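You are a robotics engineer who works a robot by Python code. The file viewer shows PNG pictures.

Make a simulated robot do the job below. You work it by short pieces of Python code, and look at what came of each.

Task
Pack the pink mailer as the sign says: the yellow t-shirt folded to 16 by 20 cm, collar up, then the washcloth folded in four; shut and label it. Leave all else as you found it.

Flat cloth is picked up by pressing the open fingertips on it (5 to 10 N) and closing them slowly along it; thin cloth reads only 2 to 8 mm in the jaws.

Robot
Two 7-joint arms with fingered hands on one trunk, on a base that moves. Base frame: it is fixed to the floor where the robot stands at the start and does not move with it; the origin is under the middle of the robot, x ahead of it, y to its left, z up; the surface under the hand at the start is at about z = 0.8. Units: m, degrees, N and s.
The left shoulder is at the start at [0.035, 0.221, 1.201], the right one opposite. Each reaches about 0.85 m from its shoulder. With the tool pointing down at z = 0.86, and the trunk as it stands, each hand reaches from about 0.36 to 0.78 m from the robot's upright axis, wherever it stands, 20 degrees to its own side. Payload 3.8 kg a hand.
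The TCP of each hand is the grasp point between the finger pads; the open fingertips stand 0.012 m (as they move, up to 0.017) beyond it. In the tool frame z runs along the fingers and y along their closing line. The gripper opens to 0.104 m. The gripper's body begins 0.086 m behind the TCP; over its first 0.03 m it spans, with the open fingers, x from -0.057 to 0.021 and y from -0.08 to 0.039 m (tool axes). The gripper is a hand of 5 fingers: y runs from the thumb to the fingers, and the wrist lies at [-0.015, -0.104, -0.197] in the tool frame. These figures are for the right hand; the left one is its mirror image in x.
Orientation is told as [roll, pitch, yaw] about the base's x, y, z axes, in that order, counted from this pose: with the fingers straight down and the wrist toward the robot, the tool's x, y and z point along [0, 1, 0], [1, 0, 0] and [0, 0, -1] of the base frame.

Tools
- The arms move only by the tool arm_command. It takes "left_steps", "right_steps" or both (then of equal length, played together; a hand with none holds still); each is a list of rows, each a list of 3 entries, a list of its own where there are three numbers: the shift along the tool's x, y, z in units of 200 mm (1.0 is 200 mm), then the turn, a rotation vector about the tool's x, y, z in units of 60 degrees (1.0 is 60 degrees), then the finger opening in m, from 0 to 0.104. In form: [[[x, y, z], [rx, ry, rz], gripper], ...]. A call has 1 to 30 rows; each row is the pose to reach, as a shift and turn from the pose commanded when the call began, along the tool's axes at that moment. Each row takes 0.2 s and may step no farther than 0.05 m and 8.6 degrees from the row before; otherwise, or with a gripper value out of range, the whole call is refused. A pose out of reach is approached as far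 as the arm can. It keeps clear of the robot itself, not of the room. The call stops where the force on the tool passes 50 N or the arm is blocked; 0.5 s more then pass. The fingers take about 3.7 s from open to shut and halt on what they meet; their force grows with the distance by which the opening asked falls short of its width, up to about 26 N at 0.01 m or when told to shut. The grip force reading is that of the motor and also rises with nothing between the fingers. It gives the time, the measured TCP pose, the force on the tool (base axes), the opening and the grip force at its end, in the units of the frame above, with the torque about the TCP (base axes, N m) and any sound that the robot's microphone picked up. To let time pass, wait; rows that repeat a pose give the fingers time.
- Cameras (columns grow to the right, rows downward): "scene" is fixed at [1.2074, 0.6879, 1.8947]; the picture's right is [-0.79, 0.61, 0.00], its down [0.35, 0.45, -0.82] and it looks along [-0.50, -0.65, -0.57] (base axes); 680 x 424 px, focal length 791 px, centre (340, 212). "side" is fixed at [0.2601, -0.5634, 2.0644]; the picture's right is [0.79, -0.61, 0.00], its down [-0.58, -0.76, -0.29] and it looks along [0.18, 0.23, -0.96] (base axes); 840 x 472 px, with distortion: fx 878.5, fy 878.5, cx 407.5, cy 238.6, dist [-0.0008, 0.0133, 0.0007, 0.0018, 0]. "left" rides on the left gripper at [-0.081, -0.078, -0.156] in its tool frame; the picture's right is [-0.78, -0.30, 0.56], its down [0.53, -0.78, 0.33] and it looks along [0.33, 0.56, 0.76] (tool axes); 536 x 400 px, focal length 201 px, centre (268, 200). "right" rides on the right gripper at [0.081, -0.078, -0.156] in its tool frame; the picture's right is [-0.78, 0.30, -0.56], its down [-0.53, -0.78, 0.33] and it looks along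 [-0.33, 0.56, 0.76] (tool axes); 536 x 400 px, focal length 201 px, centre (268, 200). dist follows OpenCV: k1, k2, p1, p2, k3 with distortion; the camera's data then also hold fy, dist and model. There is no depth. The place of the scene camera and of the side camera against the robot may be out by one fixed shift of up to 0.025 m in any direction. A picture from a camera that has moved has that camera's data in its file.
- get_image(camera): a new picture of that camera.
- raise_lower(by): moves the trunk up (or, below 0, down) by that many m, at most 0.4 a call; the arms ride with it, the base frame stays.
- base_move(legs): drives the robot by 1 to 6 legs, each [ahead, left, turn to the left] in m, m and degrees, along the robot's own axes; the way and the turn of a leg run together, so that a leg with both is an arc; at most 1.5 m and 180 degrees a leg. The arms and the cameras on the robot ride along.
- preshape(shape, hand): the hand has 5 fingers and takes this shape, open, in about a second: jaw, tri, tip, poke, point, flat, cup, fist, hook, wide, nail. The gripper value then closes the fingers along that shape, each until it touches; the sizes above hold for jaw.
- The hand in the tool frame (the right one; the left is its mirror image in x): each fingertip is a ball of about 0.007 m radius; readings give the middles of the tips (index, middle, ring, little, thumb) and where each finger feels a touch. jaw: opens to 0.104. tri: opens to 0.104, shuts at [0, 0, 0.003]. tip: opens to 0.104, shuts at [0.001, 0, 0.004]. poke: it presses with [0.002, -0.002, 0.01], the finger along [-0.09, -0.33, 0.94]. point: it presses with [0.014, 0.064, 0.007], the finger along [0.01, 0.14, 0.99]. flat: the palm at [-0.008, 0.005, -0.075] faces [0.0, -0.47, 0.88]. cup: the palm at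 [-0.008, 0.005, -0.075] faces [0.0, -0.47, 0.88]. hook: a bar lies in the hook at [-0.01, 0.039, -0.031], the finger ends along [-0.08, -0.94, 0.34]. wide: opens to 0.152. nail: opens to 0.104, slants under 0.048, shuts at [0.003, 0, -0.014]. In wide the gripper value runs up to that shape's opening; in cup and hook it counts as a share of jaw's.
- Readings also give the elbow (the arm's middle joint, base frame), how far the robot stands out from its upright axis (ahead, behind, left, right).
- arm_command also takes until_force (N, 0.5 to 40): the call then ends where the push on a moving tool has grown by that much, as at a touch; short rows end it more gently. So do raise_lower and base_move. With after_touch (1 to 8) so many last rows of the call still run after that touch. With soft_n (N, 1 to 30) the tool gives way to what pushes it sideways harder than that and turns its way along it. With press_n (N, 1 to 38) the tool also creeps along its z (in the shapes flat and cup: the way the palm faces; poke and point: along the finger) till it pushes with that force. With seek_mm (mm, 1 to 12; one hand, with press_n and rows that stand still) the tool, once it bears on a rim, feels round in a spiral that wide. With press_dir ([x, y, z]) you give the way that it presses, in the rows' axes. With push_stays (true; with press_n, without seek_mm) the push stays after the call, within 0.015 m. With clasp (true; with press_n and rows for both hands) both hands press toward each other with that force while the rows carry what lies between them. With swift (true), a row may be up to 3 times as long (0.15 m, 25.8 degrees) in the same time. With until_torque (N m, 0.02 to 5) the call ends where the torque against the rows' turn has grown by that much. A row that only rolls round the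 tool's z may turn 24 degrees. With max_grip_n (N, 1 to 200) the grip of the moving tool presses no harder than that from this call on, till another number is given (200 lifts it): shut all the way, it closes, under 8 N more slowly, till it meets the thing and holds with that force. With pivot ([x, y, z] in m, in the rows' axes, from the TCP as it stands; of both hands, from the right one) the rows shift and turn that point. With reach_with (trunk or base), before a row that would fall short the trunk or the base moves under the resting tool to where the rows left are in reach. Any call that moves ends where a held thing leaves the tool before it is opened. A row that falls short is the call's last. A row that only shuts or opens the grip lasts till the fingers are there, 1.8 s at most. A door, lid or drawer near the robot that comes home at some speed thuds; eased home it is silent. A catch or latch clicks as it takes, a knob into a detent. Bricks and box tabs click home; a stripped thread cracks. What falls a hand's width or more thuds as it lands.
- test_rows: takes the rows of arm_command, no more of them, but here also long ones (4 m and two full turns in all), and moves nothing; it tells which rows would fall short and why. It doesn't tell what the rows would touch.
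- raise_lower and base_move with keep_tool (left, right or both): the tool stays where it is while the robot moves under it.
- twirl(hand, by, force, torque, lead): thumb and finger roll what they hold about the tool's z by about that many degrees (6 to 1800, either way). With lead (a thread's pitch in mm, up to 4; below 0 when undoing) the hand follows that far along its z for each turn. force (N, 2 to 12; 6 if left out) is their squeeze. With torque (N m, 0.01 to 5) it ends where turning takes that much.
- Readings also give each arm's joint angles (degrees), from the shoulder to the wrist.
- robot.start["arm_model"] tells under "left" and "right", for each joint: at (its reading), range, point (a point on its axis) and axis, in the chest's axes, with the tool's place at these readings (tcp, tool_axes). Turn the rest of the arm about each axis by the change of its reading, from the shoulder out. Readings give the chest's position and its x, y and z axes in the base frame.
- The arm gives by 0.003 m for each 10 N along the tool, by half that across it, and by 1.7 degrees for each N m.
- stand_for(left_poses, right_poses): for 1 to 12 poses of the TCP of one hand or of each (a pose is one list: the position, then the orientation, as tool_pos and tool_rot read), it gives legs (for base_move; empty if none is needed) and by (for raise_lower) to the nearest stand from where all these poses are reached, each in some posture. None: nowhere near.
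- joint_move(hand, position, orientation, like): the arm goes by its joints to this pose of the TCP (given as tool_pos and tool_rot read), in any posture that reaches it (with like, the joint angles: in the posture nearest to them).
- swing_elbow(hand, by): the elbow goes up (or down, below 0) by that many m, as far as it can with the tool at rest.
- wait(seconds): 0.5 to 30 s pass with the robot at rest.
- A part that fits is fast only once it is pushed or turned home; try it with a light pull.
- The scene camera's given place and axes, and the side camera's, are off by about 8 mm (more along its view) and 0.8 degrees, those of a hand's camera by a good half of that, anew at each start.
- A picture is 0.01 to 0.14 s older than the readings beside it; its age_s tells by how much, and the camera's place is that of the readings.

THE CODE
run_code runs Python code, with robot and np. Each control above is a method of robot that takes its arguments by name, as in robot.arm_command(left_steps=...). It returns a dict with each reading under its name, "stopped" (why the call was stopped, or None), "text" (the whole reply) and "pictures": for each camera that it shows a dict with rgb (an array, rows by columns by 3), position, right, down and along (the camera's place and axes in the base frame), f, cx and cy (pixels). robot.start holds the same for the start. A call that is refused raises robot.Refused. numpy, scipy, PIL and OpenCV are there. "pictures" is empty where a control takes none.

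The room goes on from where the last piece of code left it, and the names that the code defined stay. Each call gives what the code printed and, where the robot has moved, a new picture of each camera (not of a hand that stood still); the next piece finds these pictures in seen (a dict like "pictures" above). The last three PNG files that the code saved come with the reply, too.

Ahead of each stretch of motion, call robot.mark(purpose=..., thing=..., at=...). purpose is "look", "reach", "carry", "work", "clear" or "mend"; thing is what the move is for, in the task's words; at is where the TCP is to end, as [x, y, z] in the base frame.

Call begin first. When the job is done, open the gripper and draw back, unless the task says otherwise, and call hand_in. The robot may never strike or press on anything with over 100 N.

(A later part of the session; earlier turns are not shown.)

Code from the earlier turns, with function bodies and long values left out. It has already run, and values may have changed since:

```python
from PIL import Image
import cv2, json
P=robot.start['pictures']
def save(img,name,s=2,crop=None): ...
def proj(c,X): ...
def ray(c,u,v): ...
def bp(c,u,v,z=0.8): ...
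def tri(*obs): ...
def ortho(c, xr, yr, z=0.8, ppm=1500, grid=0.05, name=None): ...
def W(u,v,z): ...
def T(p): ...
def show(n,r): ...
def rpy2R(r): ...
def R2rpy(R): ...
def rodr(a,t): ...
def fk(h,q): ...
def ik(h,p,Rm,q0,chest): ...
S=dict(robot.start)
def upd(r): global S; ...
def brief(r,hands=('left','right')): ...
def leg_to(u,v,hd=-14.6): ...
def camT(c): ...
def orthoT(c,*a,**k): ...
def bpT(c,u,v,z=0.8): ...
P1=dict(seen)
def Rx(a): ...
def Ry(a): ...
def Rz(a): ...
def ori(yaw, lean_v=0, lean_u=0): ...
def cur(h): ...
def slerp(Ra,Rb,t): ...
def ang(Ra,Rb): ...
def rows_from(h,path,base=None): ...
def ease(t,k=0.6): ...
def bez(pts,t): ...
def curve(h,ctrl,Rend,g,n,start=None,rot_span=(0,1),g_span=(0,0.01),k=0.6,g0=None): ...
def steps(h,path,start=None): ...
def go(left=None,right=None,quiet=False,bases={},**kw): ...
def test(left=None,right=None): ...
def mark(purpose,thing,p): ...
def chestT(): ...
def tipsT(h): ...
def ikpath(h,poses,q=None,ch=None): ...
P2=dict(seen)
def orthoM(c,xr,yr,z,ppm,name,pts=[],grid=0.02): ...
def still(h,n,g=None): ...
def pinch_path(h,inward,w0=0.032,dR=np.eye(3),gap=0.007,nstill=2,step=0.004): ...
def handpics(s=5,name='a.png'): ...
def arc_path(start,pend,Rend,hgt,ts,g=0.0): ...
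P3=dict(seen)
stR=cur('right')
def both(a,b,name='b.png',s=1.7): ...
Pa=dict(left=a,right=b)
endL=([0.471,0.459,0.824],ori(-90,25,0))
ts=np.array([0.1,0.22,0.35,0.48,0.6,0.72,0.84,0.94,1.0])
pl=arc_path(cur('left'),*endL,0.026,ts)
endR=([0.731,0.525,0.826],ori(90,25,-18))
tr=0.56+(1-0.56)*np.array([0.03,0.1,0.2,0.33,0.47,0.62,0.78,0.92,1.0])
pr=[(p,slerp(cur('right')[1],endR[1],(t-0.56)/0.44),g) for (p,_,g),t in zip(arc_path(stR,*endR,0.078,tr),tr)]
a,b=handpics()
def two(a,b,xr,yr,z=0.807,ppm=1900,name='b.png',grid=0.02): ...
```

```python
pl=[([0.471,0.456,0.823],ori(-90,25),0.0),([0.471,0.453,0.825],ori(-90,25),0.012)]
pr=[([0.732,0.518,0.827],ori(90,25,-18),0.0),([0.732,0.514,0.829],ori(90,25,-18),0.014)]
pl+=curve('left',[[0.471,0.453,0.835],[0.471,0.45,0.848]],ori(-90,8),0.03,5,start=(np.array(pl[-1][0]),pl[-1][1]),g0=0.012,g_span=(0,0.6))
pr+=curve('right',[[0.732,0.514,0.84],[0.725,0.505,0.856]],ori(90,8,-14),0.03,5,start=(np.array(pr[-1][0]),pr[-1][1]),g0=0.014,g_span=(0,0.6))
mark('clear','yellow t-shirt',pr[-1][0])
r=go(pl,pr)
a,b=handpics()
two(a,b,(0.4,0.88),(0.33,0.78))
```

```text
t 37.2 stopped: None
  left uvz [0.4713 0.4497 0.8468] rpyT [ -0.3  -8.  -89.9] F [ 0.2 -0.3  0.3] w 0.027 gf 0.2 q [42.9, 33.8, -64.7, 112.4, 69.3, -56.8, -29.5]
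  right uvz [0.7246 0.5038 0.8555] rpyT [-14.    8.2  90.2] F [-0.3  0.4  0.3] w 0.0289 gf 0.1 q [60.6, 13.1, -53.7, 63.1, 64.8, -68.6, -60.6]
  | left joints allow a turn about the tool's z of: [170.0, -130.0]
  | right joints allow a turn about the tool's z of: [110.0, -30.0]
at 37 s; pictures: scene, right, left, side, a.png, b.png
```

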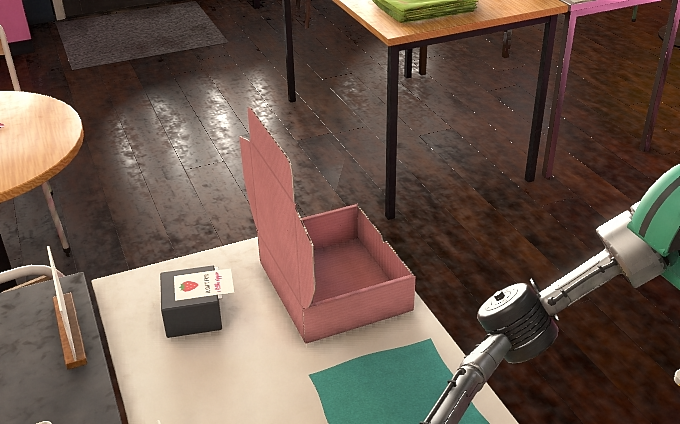

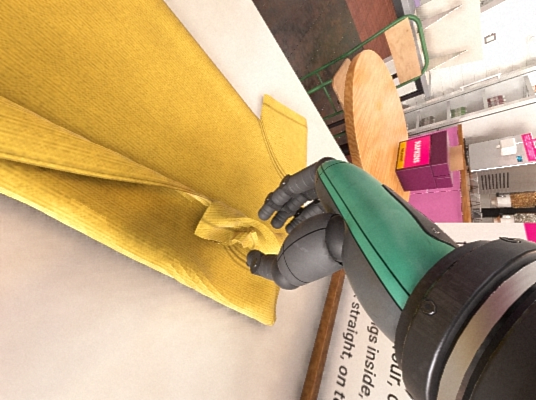

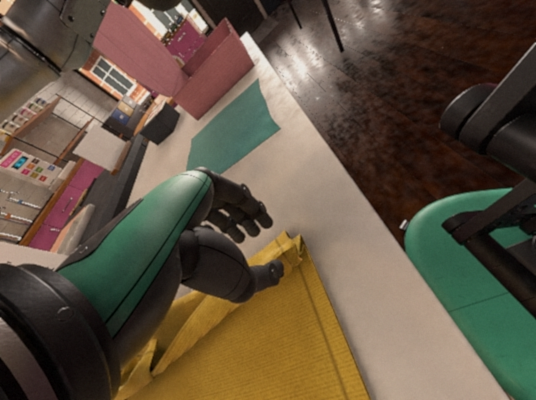

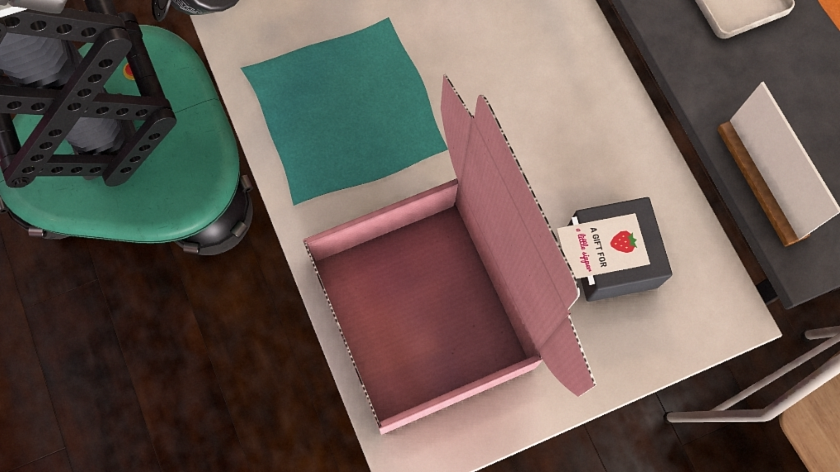

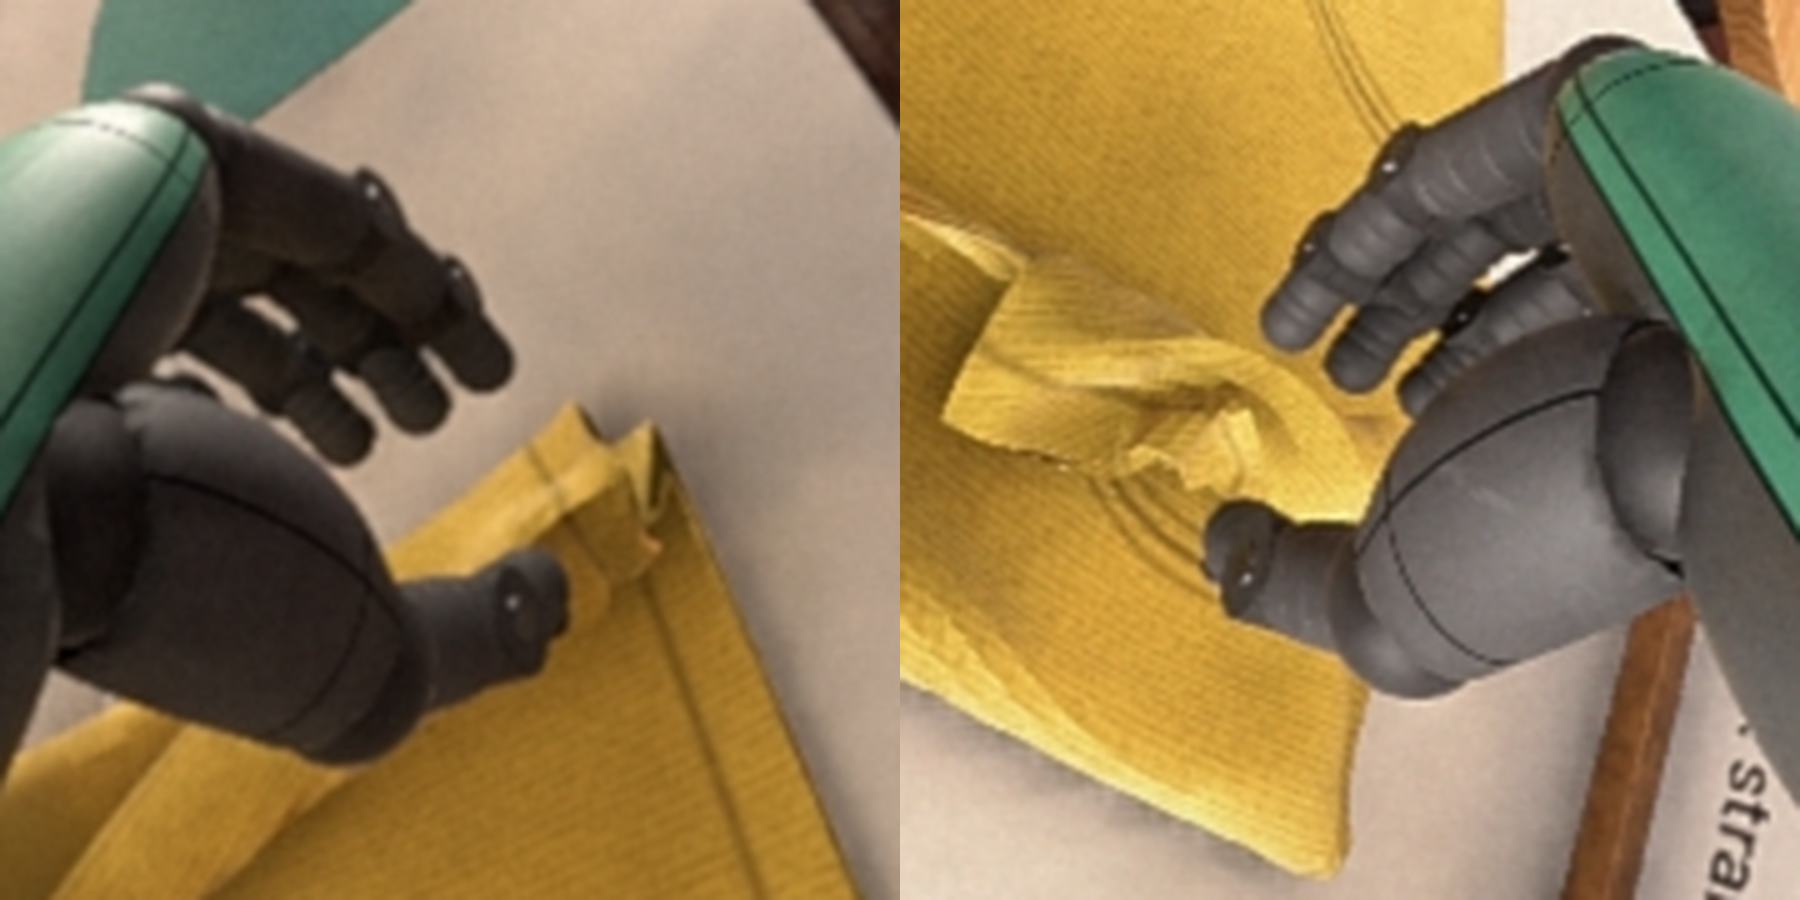

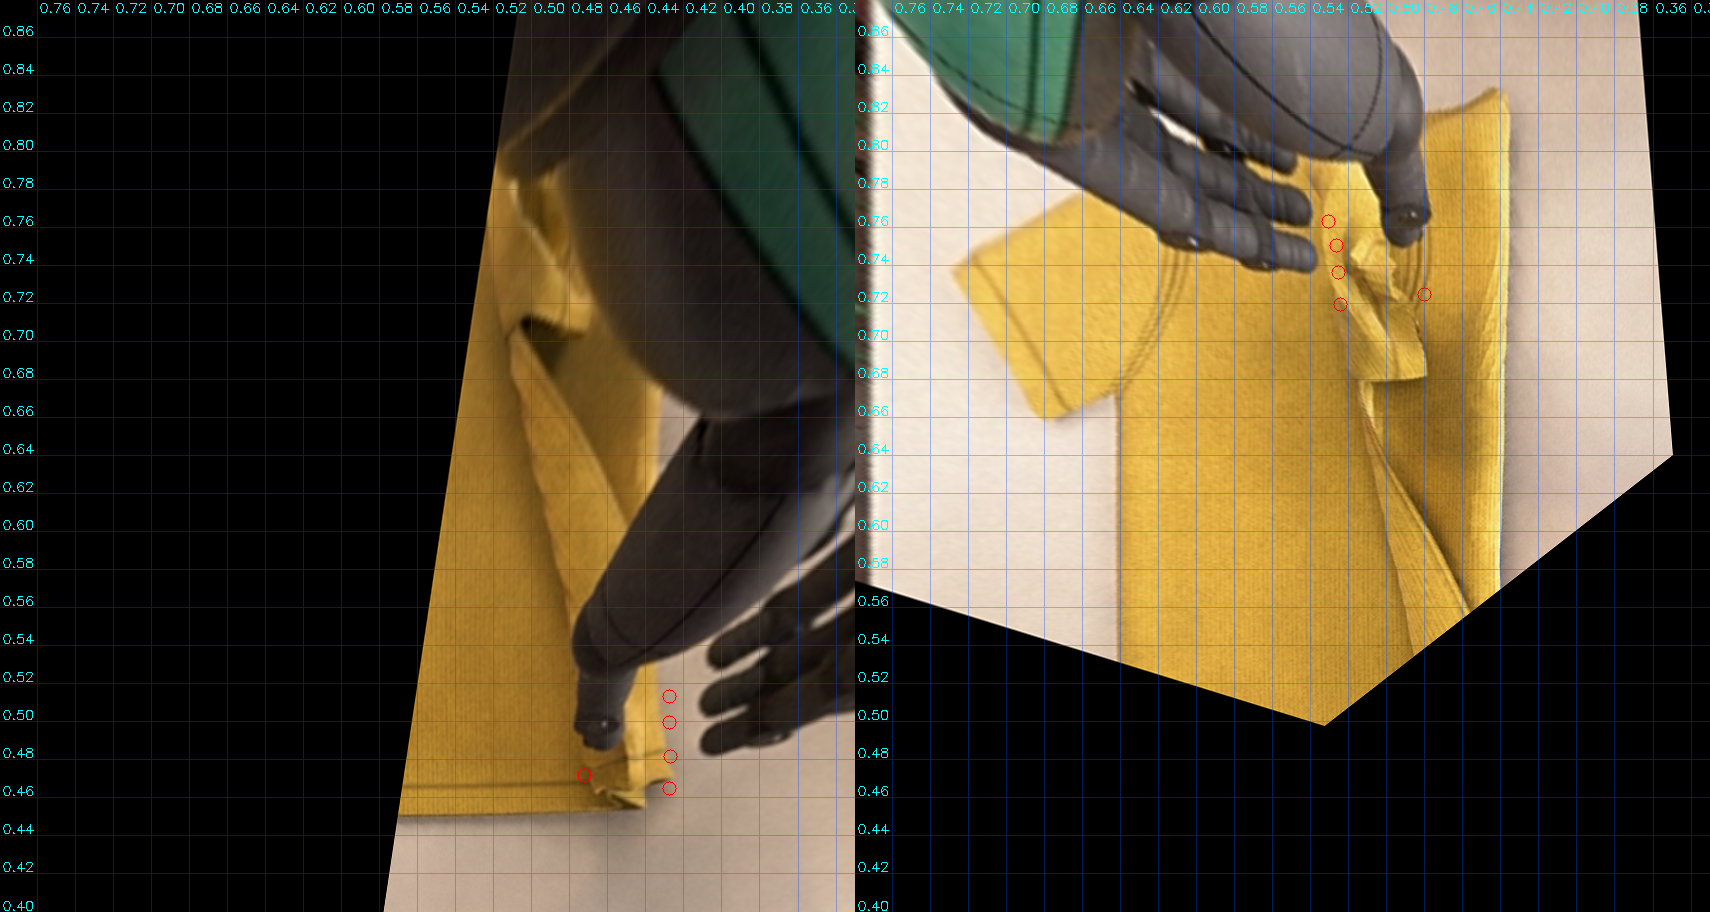

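```python
RL=ori(-90,-10);RR=ori(90,-8,-14)
pl=curve('left',[[0.478,0.443,0.85],[0.48,0.443,0.8245]],RL,0.05,6)
pr=curve('right',[[0.718,0.499,0.858],[0.716,0.499,0.828]],RR,0.06,6)
for v,z in[(0.452,0.8245),(0.462,0.827),(0.474,0.8305),(0.487,0.8305),(0.5,0.830)]: pl.append((np.array([0.48,v,z]),RL,0.05))
for v in(0.508,0.52,0.534,0.548,0.562): pr.append((np.array([0.716,v,0.828]),RR,0.06))
mark('work','yellow t-shirt',pr[-1][0])
r=go(pl,pr)
print(tipsT('left'),tipsT('right'))
a,b=handpics()
two(a,b,(0.4,0.88),(0.33,0.78))
```

```text
t 39.8 stopped: None
  left uvz [0.4804 0.5002 0.8303] rpyT [ -0.2  10.  -89.9] F [-0.3 -0.3  0.2] w 0.0471 gf 0.1 q [49.6, 32.8, -69.1, 111.0, 63.3, -71.5, -22.6]
  right uvz [0.7162 0.5628 0.8277] rpyT [-13.6  -8.   89.8] F [-0.3  0.7  0.1] w 0.0593 gf 0.0 q [53.3, 8.7, -47.5, 58.6, 72.8, -57.9, -69.7]
  | left joints allow a turn about the tool's z of: [100.0, -130.0]
  | right joints allow a turn about the tool's z of: [80.0, -30.0]
[[0.4739 0.4693 0.8211]
 [0.4912 0.4697 0.8205]
 [0.5074 0.4687 0.8247]
 [0.5221 0.4649 0.8361]
 [0.4812 0.5335 0.8332]] [[0.7118 0.6002 0.8275]
 [0.7282 0.5998 0.8316]
 [0.7427 0.5987 0.8393]
 [0.7554 0.5981 0.8547]
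 [0.7169 0.5262 0.8197]]
at 40 s; pictures: scene, right, left, side, a.png, b.png
```

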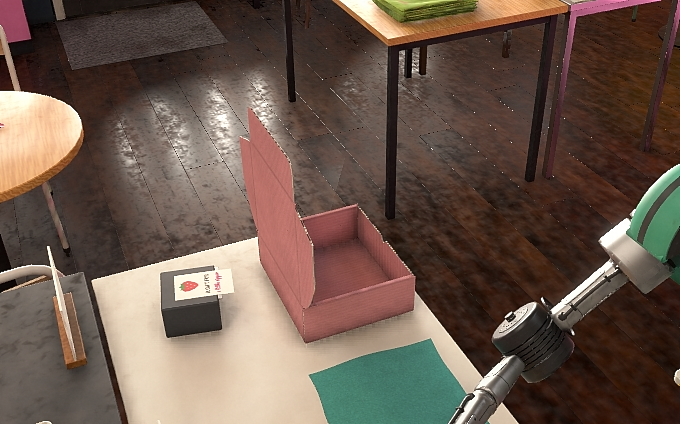

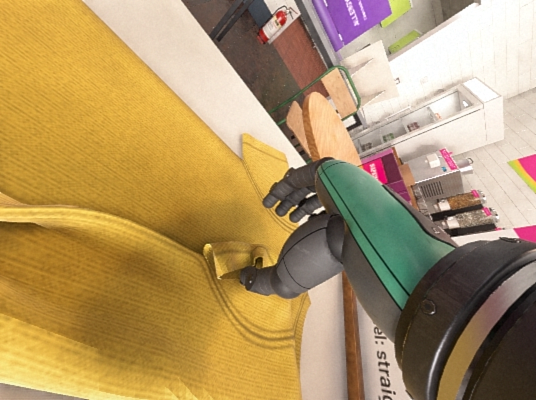

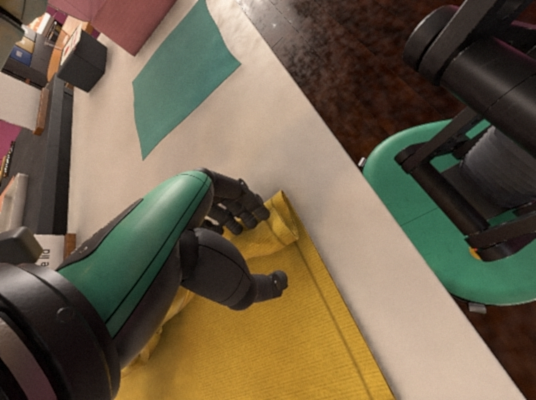

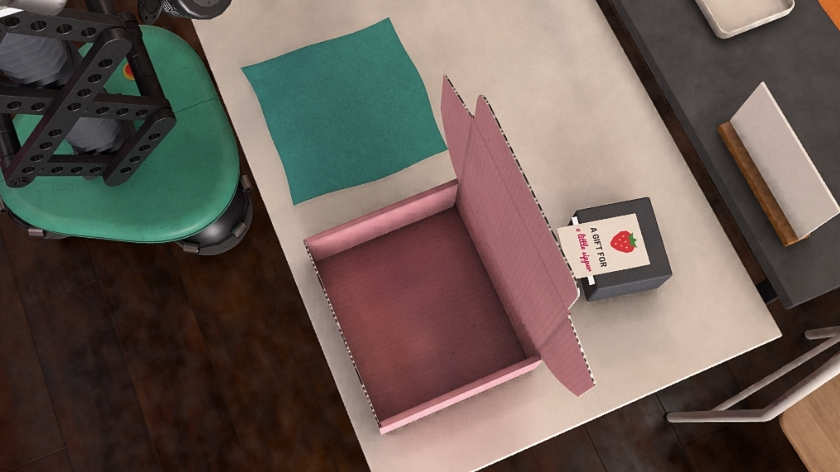

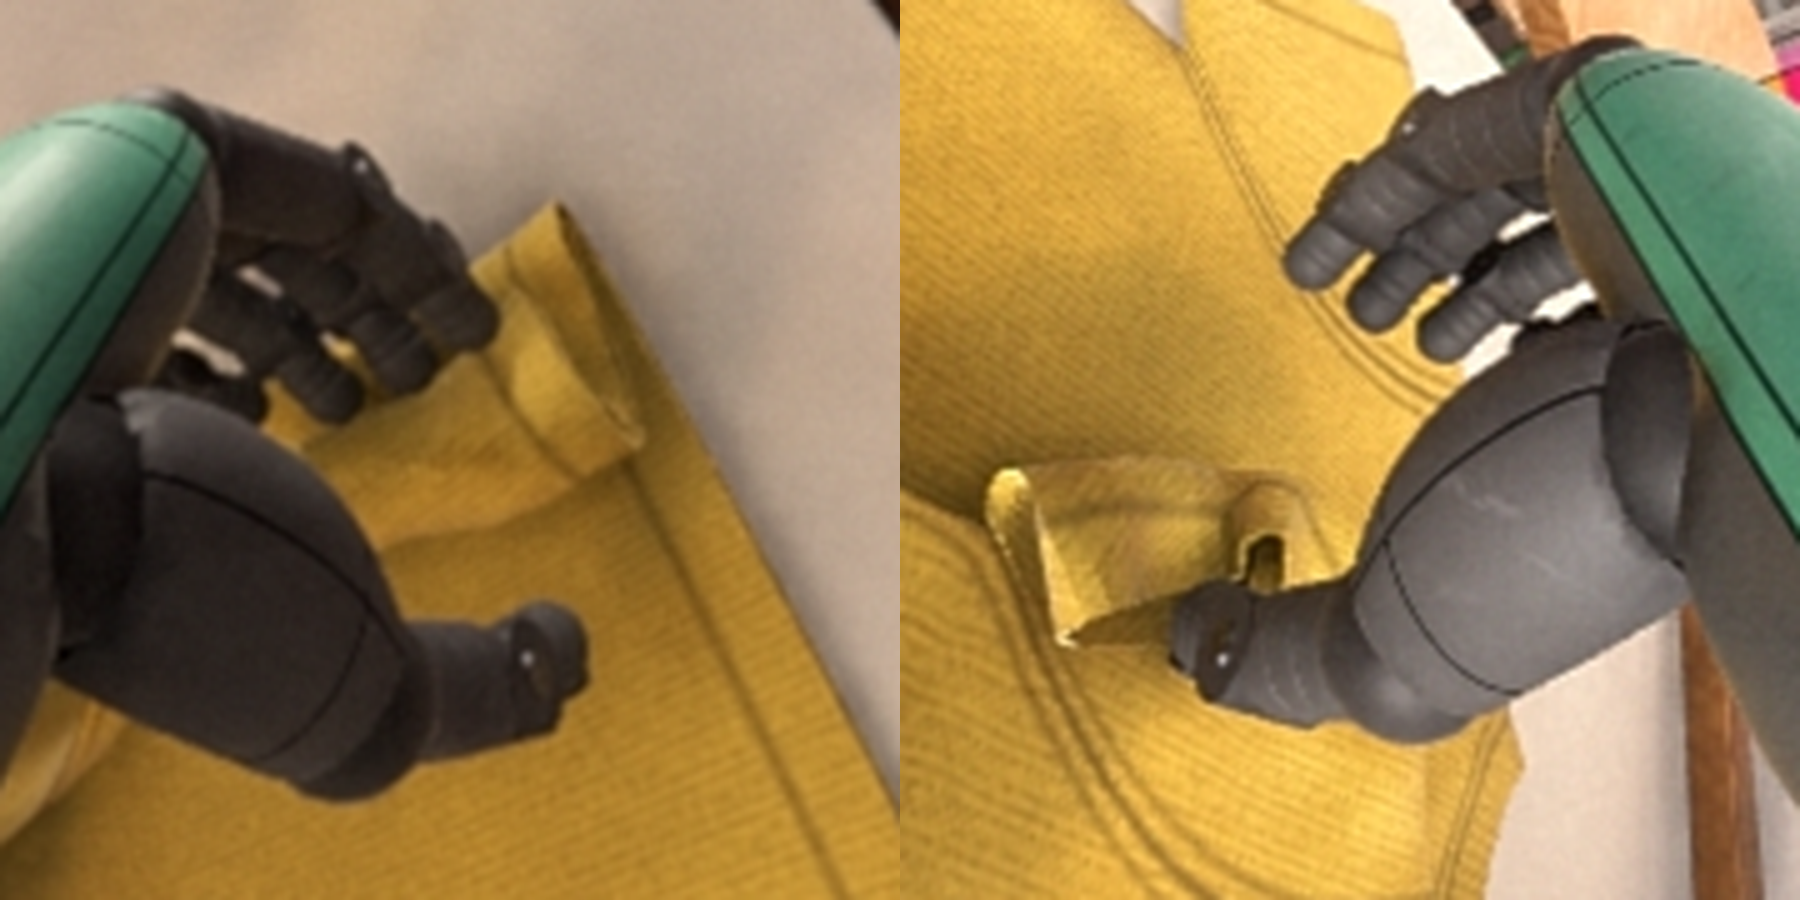

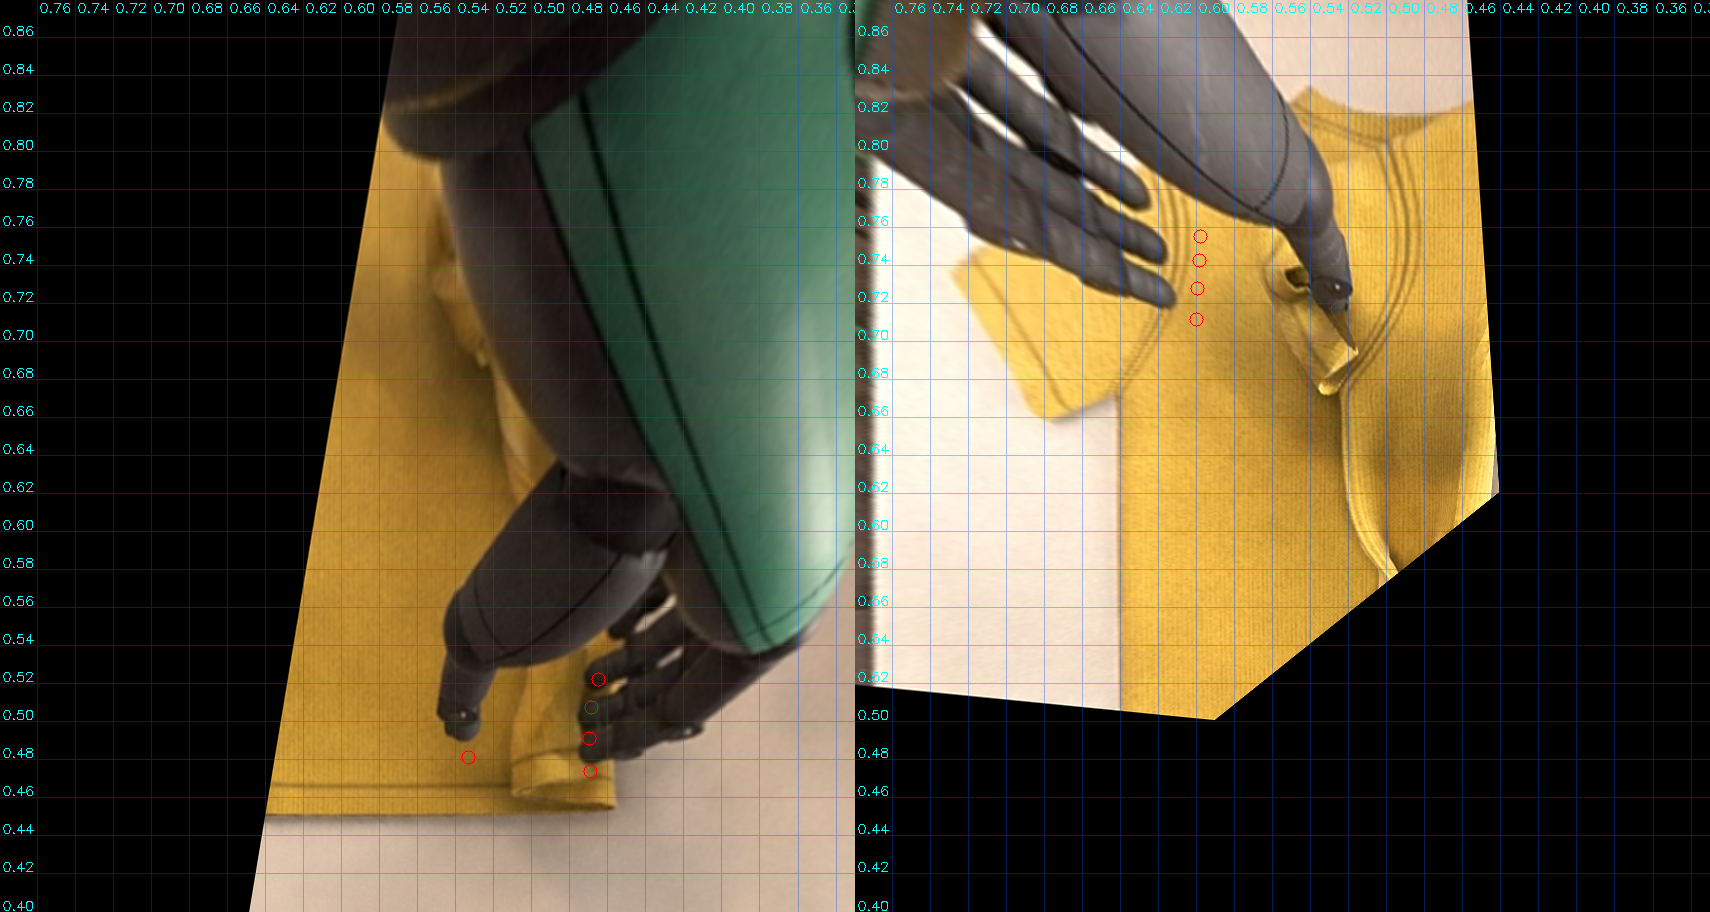

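```python
def avg(cam,n=5):
    cs=[robot.get_image(camera=cam)['pictures'][cam] for _ in range(n)]
    c=dict(cs[-1]);c['rgb']=np.mean([x['rgb'].astype(float) for x in cs],0).round().astype(np.uint8);return c
def enh(img,crop,s,name,gam=0.8):
    x=img[crop[1]:crop[3],crop[0]:crop[2]].astype(np.float32)/255
    x=cv2.resize(x,None,fx=s,fy=s,interpolation=cv2.INTER_CUBIC)
    x=x+1.2*(x-cv2.GaussianBlur(x,(0,0),s*1.8))
    x=np.clip(x,0,1)**gam
    Image.fromarray((x*255).astype(np.uint8)).save(name)
a=avg('left');b=avg('right')
enh(a['rgb'],(200,165,330,275),10,'a.png',0.6)
enh(b['rgb'],(170,200,320,330),9,'b.png',1.4)
```

```text
at 40 s; pictures: a.png, b.png
```

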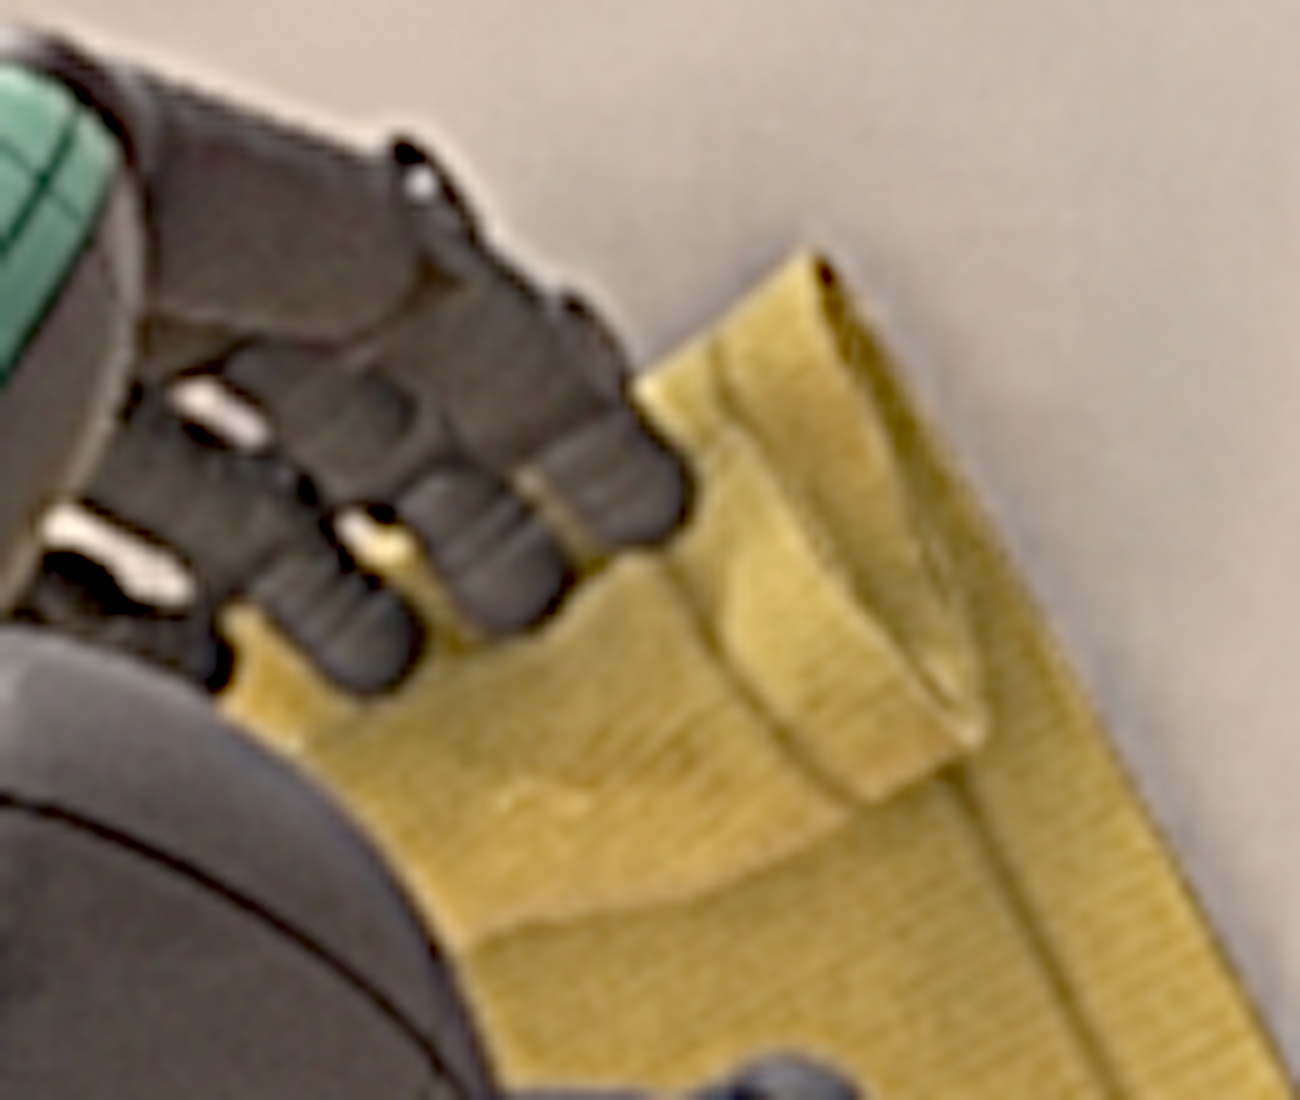

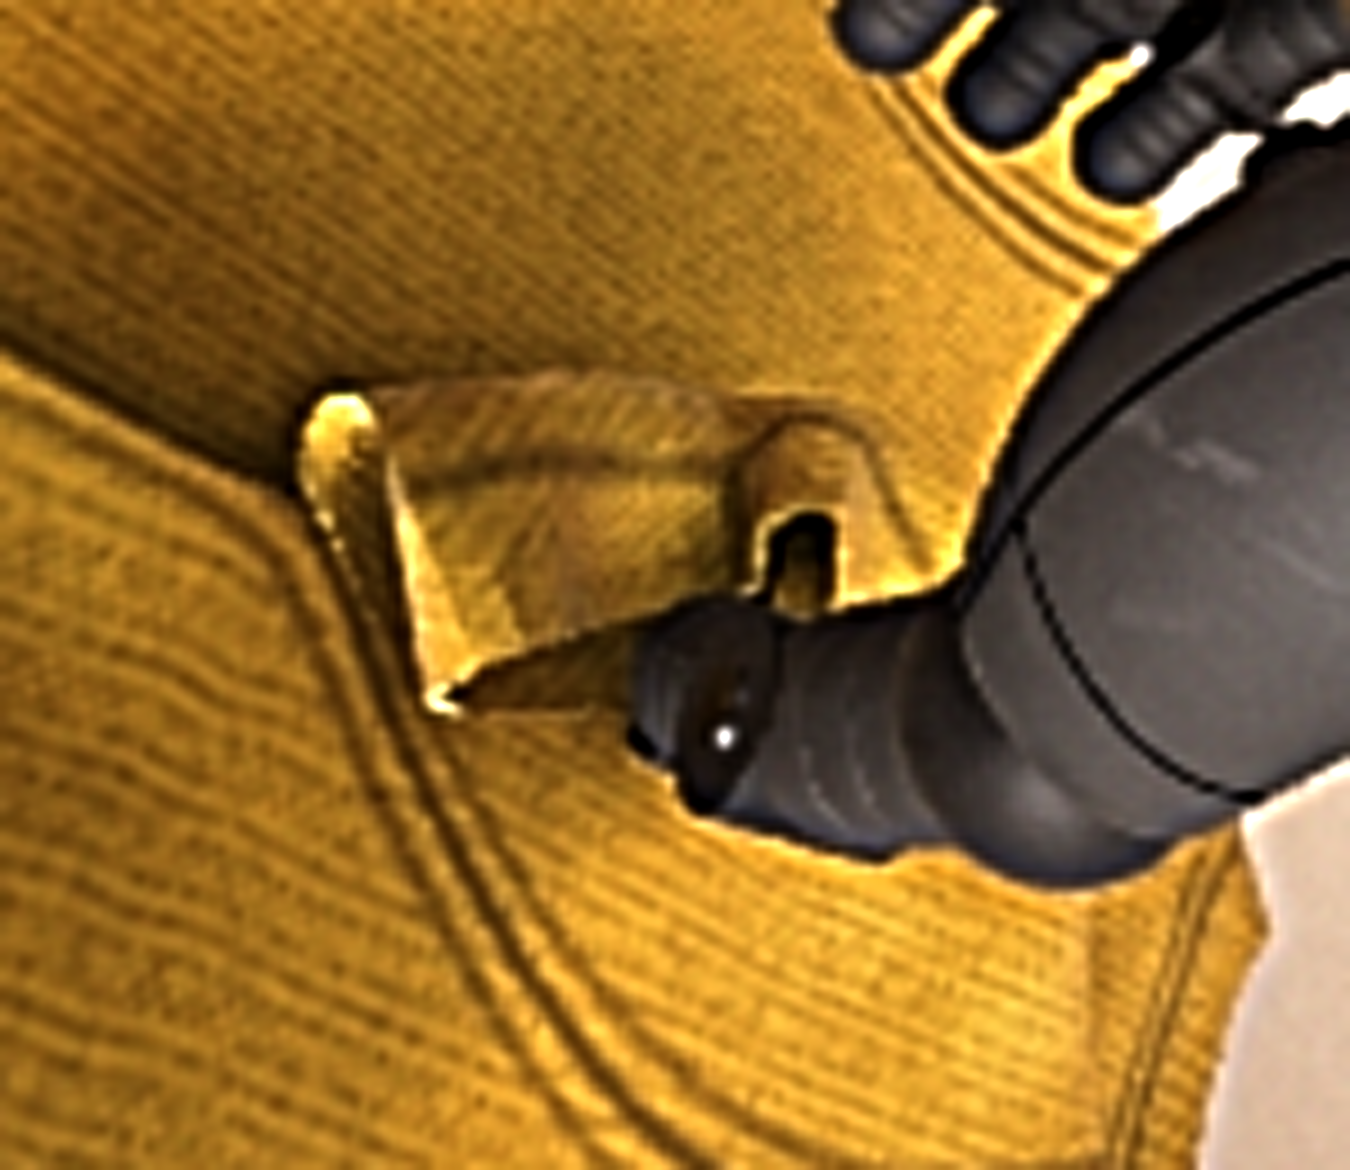

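```python
from scipy.spatial import cKDTree
from scipy import ndimage as ndi
def teal_contour(c,up=4):
    im=c['rgb'].astype(np.float32)
    t=(im[...,1]-im[...,0])/(im.sum(-1)/3+20)
    m=ndi.binary_opening(t>0.15,iterations=2)
    # keep the blob that overlaps the washcloth's expected place
    X=np.array([W(u,v,0.802) for u in np.linspace(0.44,0.65,8) for v in np.linspace(0.01,0.23,8)])
    uv=proj(c,X).round().astype(int);ok=(uv[:,0]>=0)&(uv[:,0]<m.shape[1])&(uv[:,1]>=0)&(uv[:,1]<m.shape[0])
    lab,n=ndi.label(m);ids=lab[uv[ok,1],uv[ok,0]];ids=ids[ids>0]
    if len(ids)==0: return np.zeros((0,2))
    m=lab==np.bincount(ids).argmax()
    g=ndi.gaussian_filter(m.astype(float),1.5);gy,gx=np.gradient(g)
    cs=cv2.findContours(m.astype(np.uint8),cv2.RETR_EXTERNAL,cv2.CHAIN_APPROX_NONE)[0][0][:,0]
    out=[];lin=(im[...,0]/255)**2.2
    for x,y in cs:
        if x<6 or y<6 or x>m.shape[1]-7 or y>m.shape[0]-7: continue
        nn=-np.array([gx[y,x],gy[y,x]]);nn/=np.linalg.norm(nn)+1e-9
        o=im[int(round(y+4*nn[1])),int(round(x+4*nn[0]))]
        if not(o.min()>85 and o[0]>=o[1] and (o[0]-o[2])/o[0]<0.33 and o[1]>=o[2]-3): continue
        s=np.linspace(-3,3,25);pr_=ndi.map_coordinates(im[...,0],[y+s*nn[1],x+s*nn[0]],order=1)
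        th=(pr_[0]+pr_[-1])/2;k=np.argmax(pr_>th)
        if k==0: continue
        ss=s[k-1]+(th-pr_[k-1])/(pr_[k]-pr_[k-1])*0.25
        out.append([x+0.5+ss*nn[0],y+0.5+ss*nn[1]])
    return np.array(out)
sd2=avg('side',3);sc2=avg('scene',3)
views=[('side',sd2),('scene',P1['scene']),('left',P['left']),('right',P['right']),('left',P1['left']),('right',P1['right']),('left',P2['left']),('right',P2['right']),('right',P3['right']),('left',P3['left']),('left',Pa['left']),('left',a)]
conts=[teal_contour(c) for n,c in views];print([len(x) for x in conts])
tiles=[]
for (n,c),k in zip(views,conts):
    im=c['rgb'].copy()
    for x,y in k: im[int(y),int(x)]=(255,0,0)
    tiles.append(cv2.resize(im,(536,400)))
Image.fromarray(np.vstack([np.hstack(tiles[i:i+4]) for i in(0,4,8)])).save('a.png')
save(sd2['rgb'],'b.png',4,(280,50,700,450));save(P1['scene']['rgb'],'c.png',5,(140,90,440,360))
```

```text
[559, 239, 436, 231, 93, 339, 232, 282, 228, 246, 159, 303]
at 40 s; pictures: b.png, c.png
```

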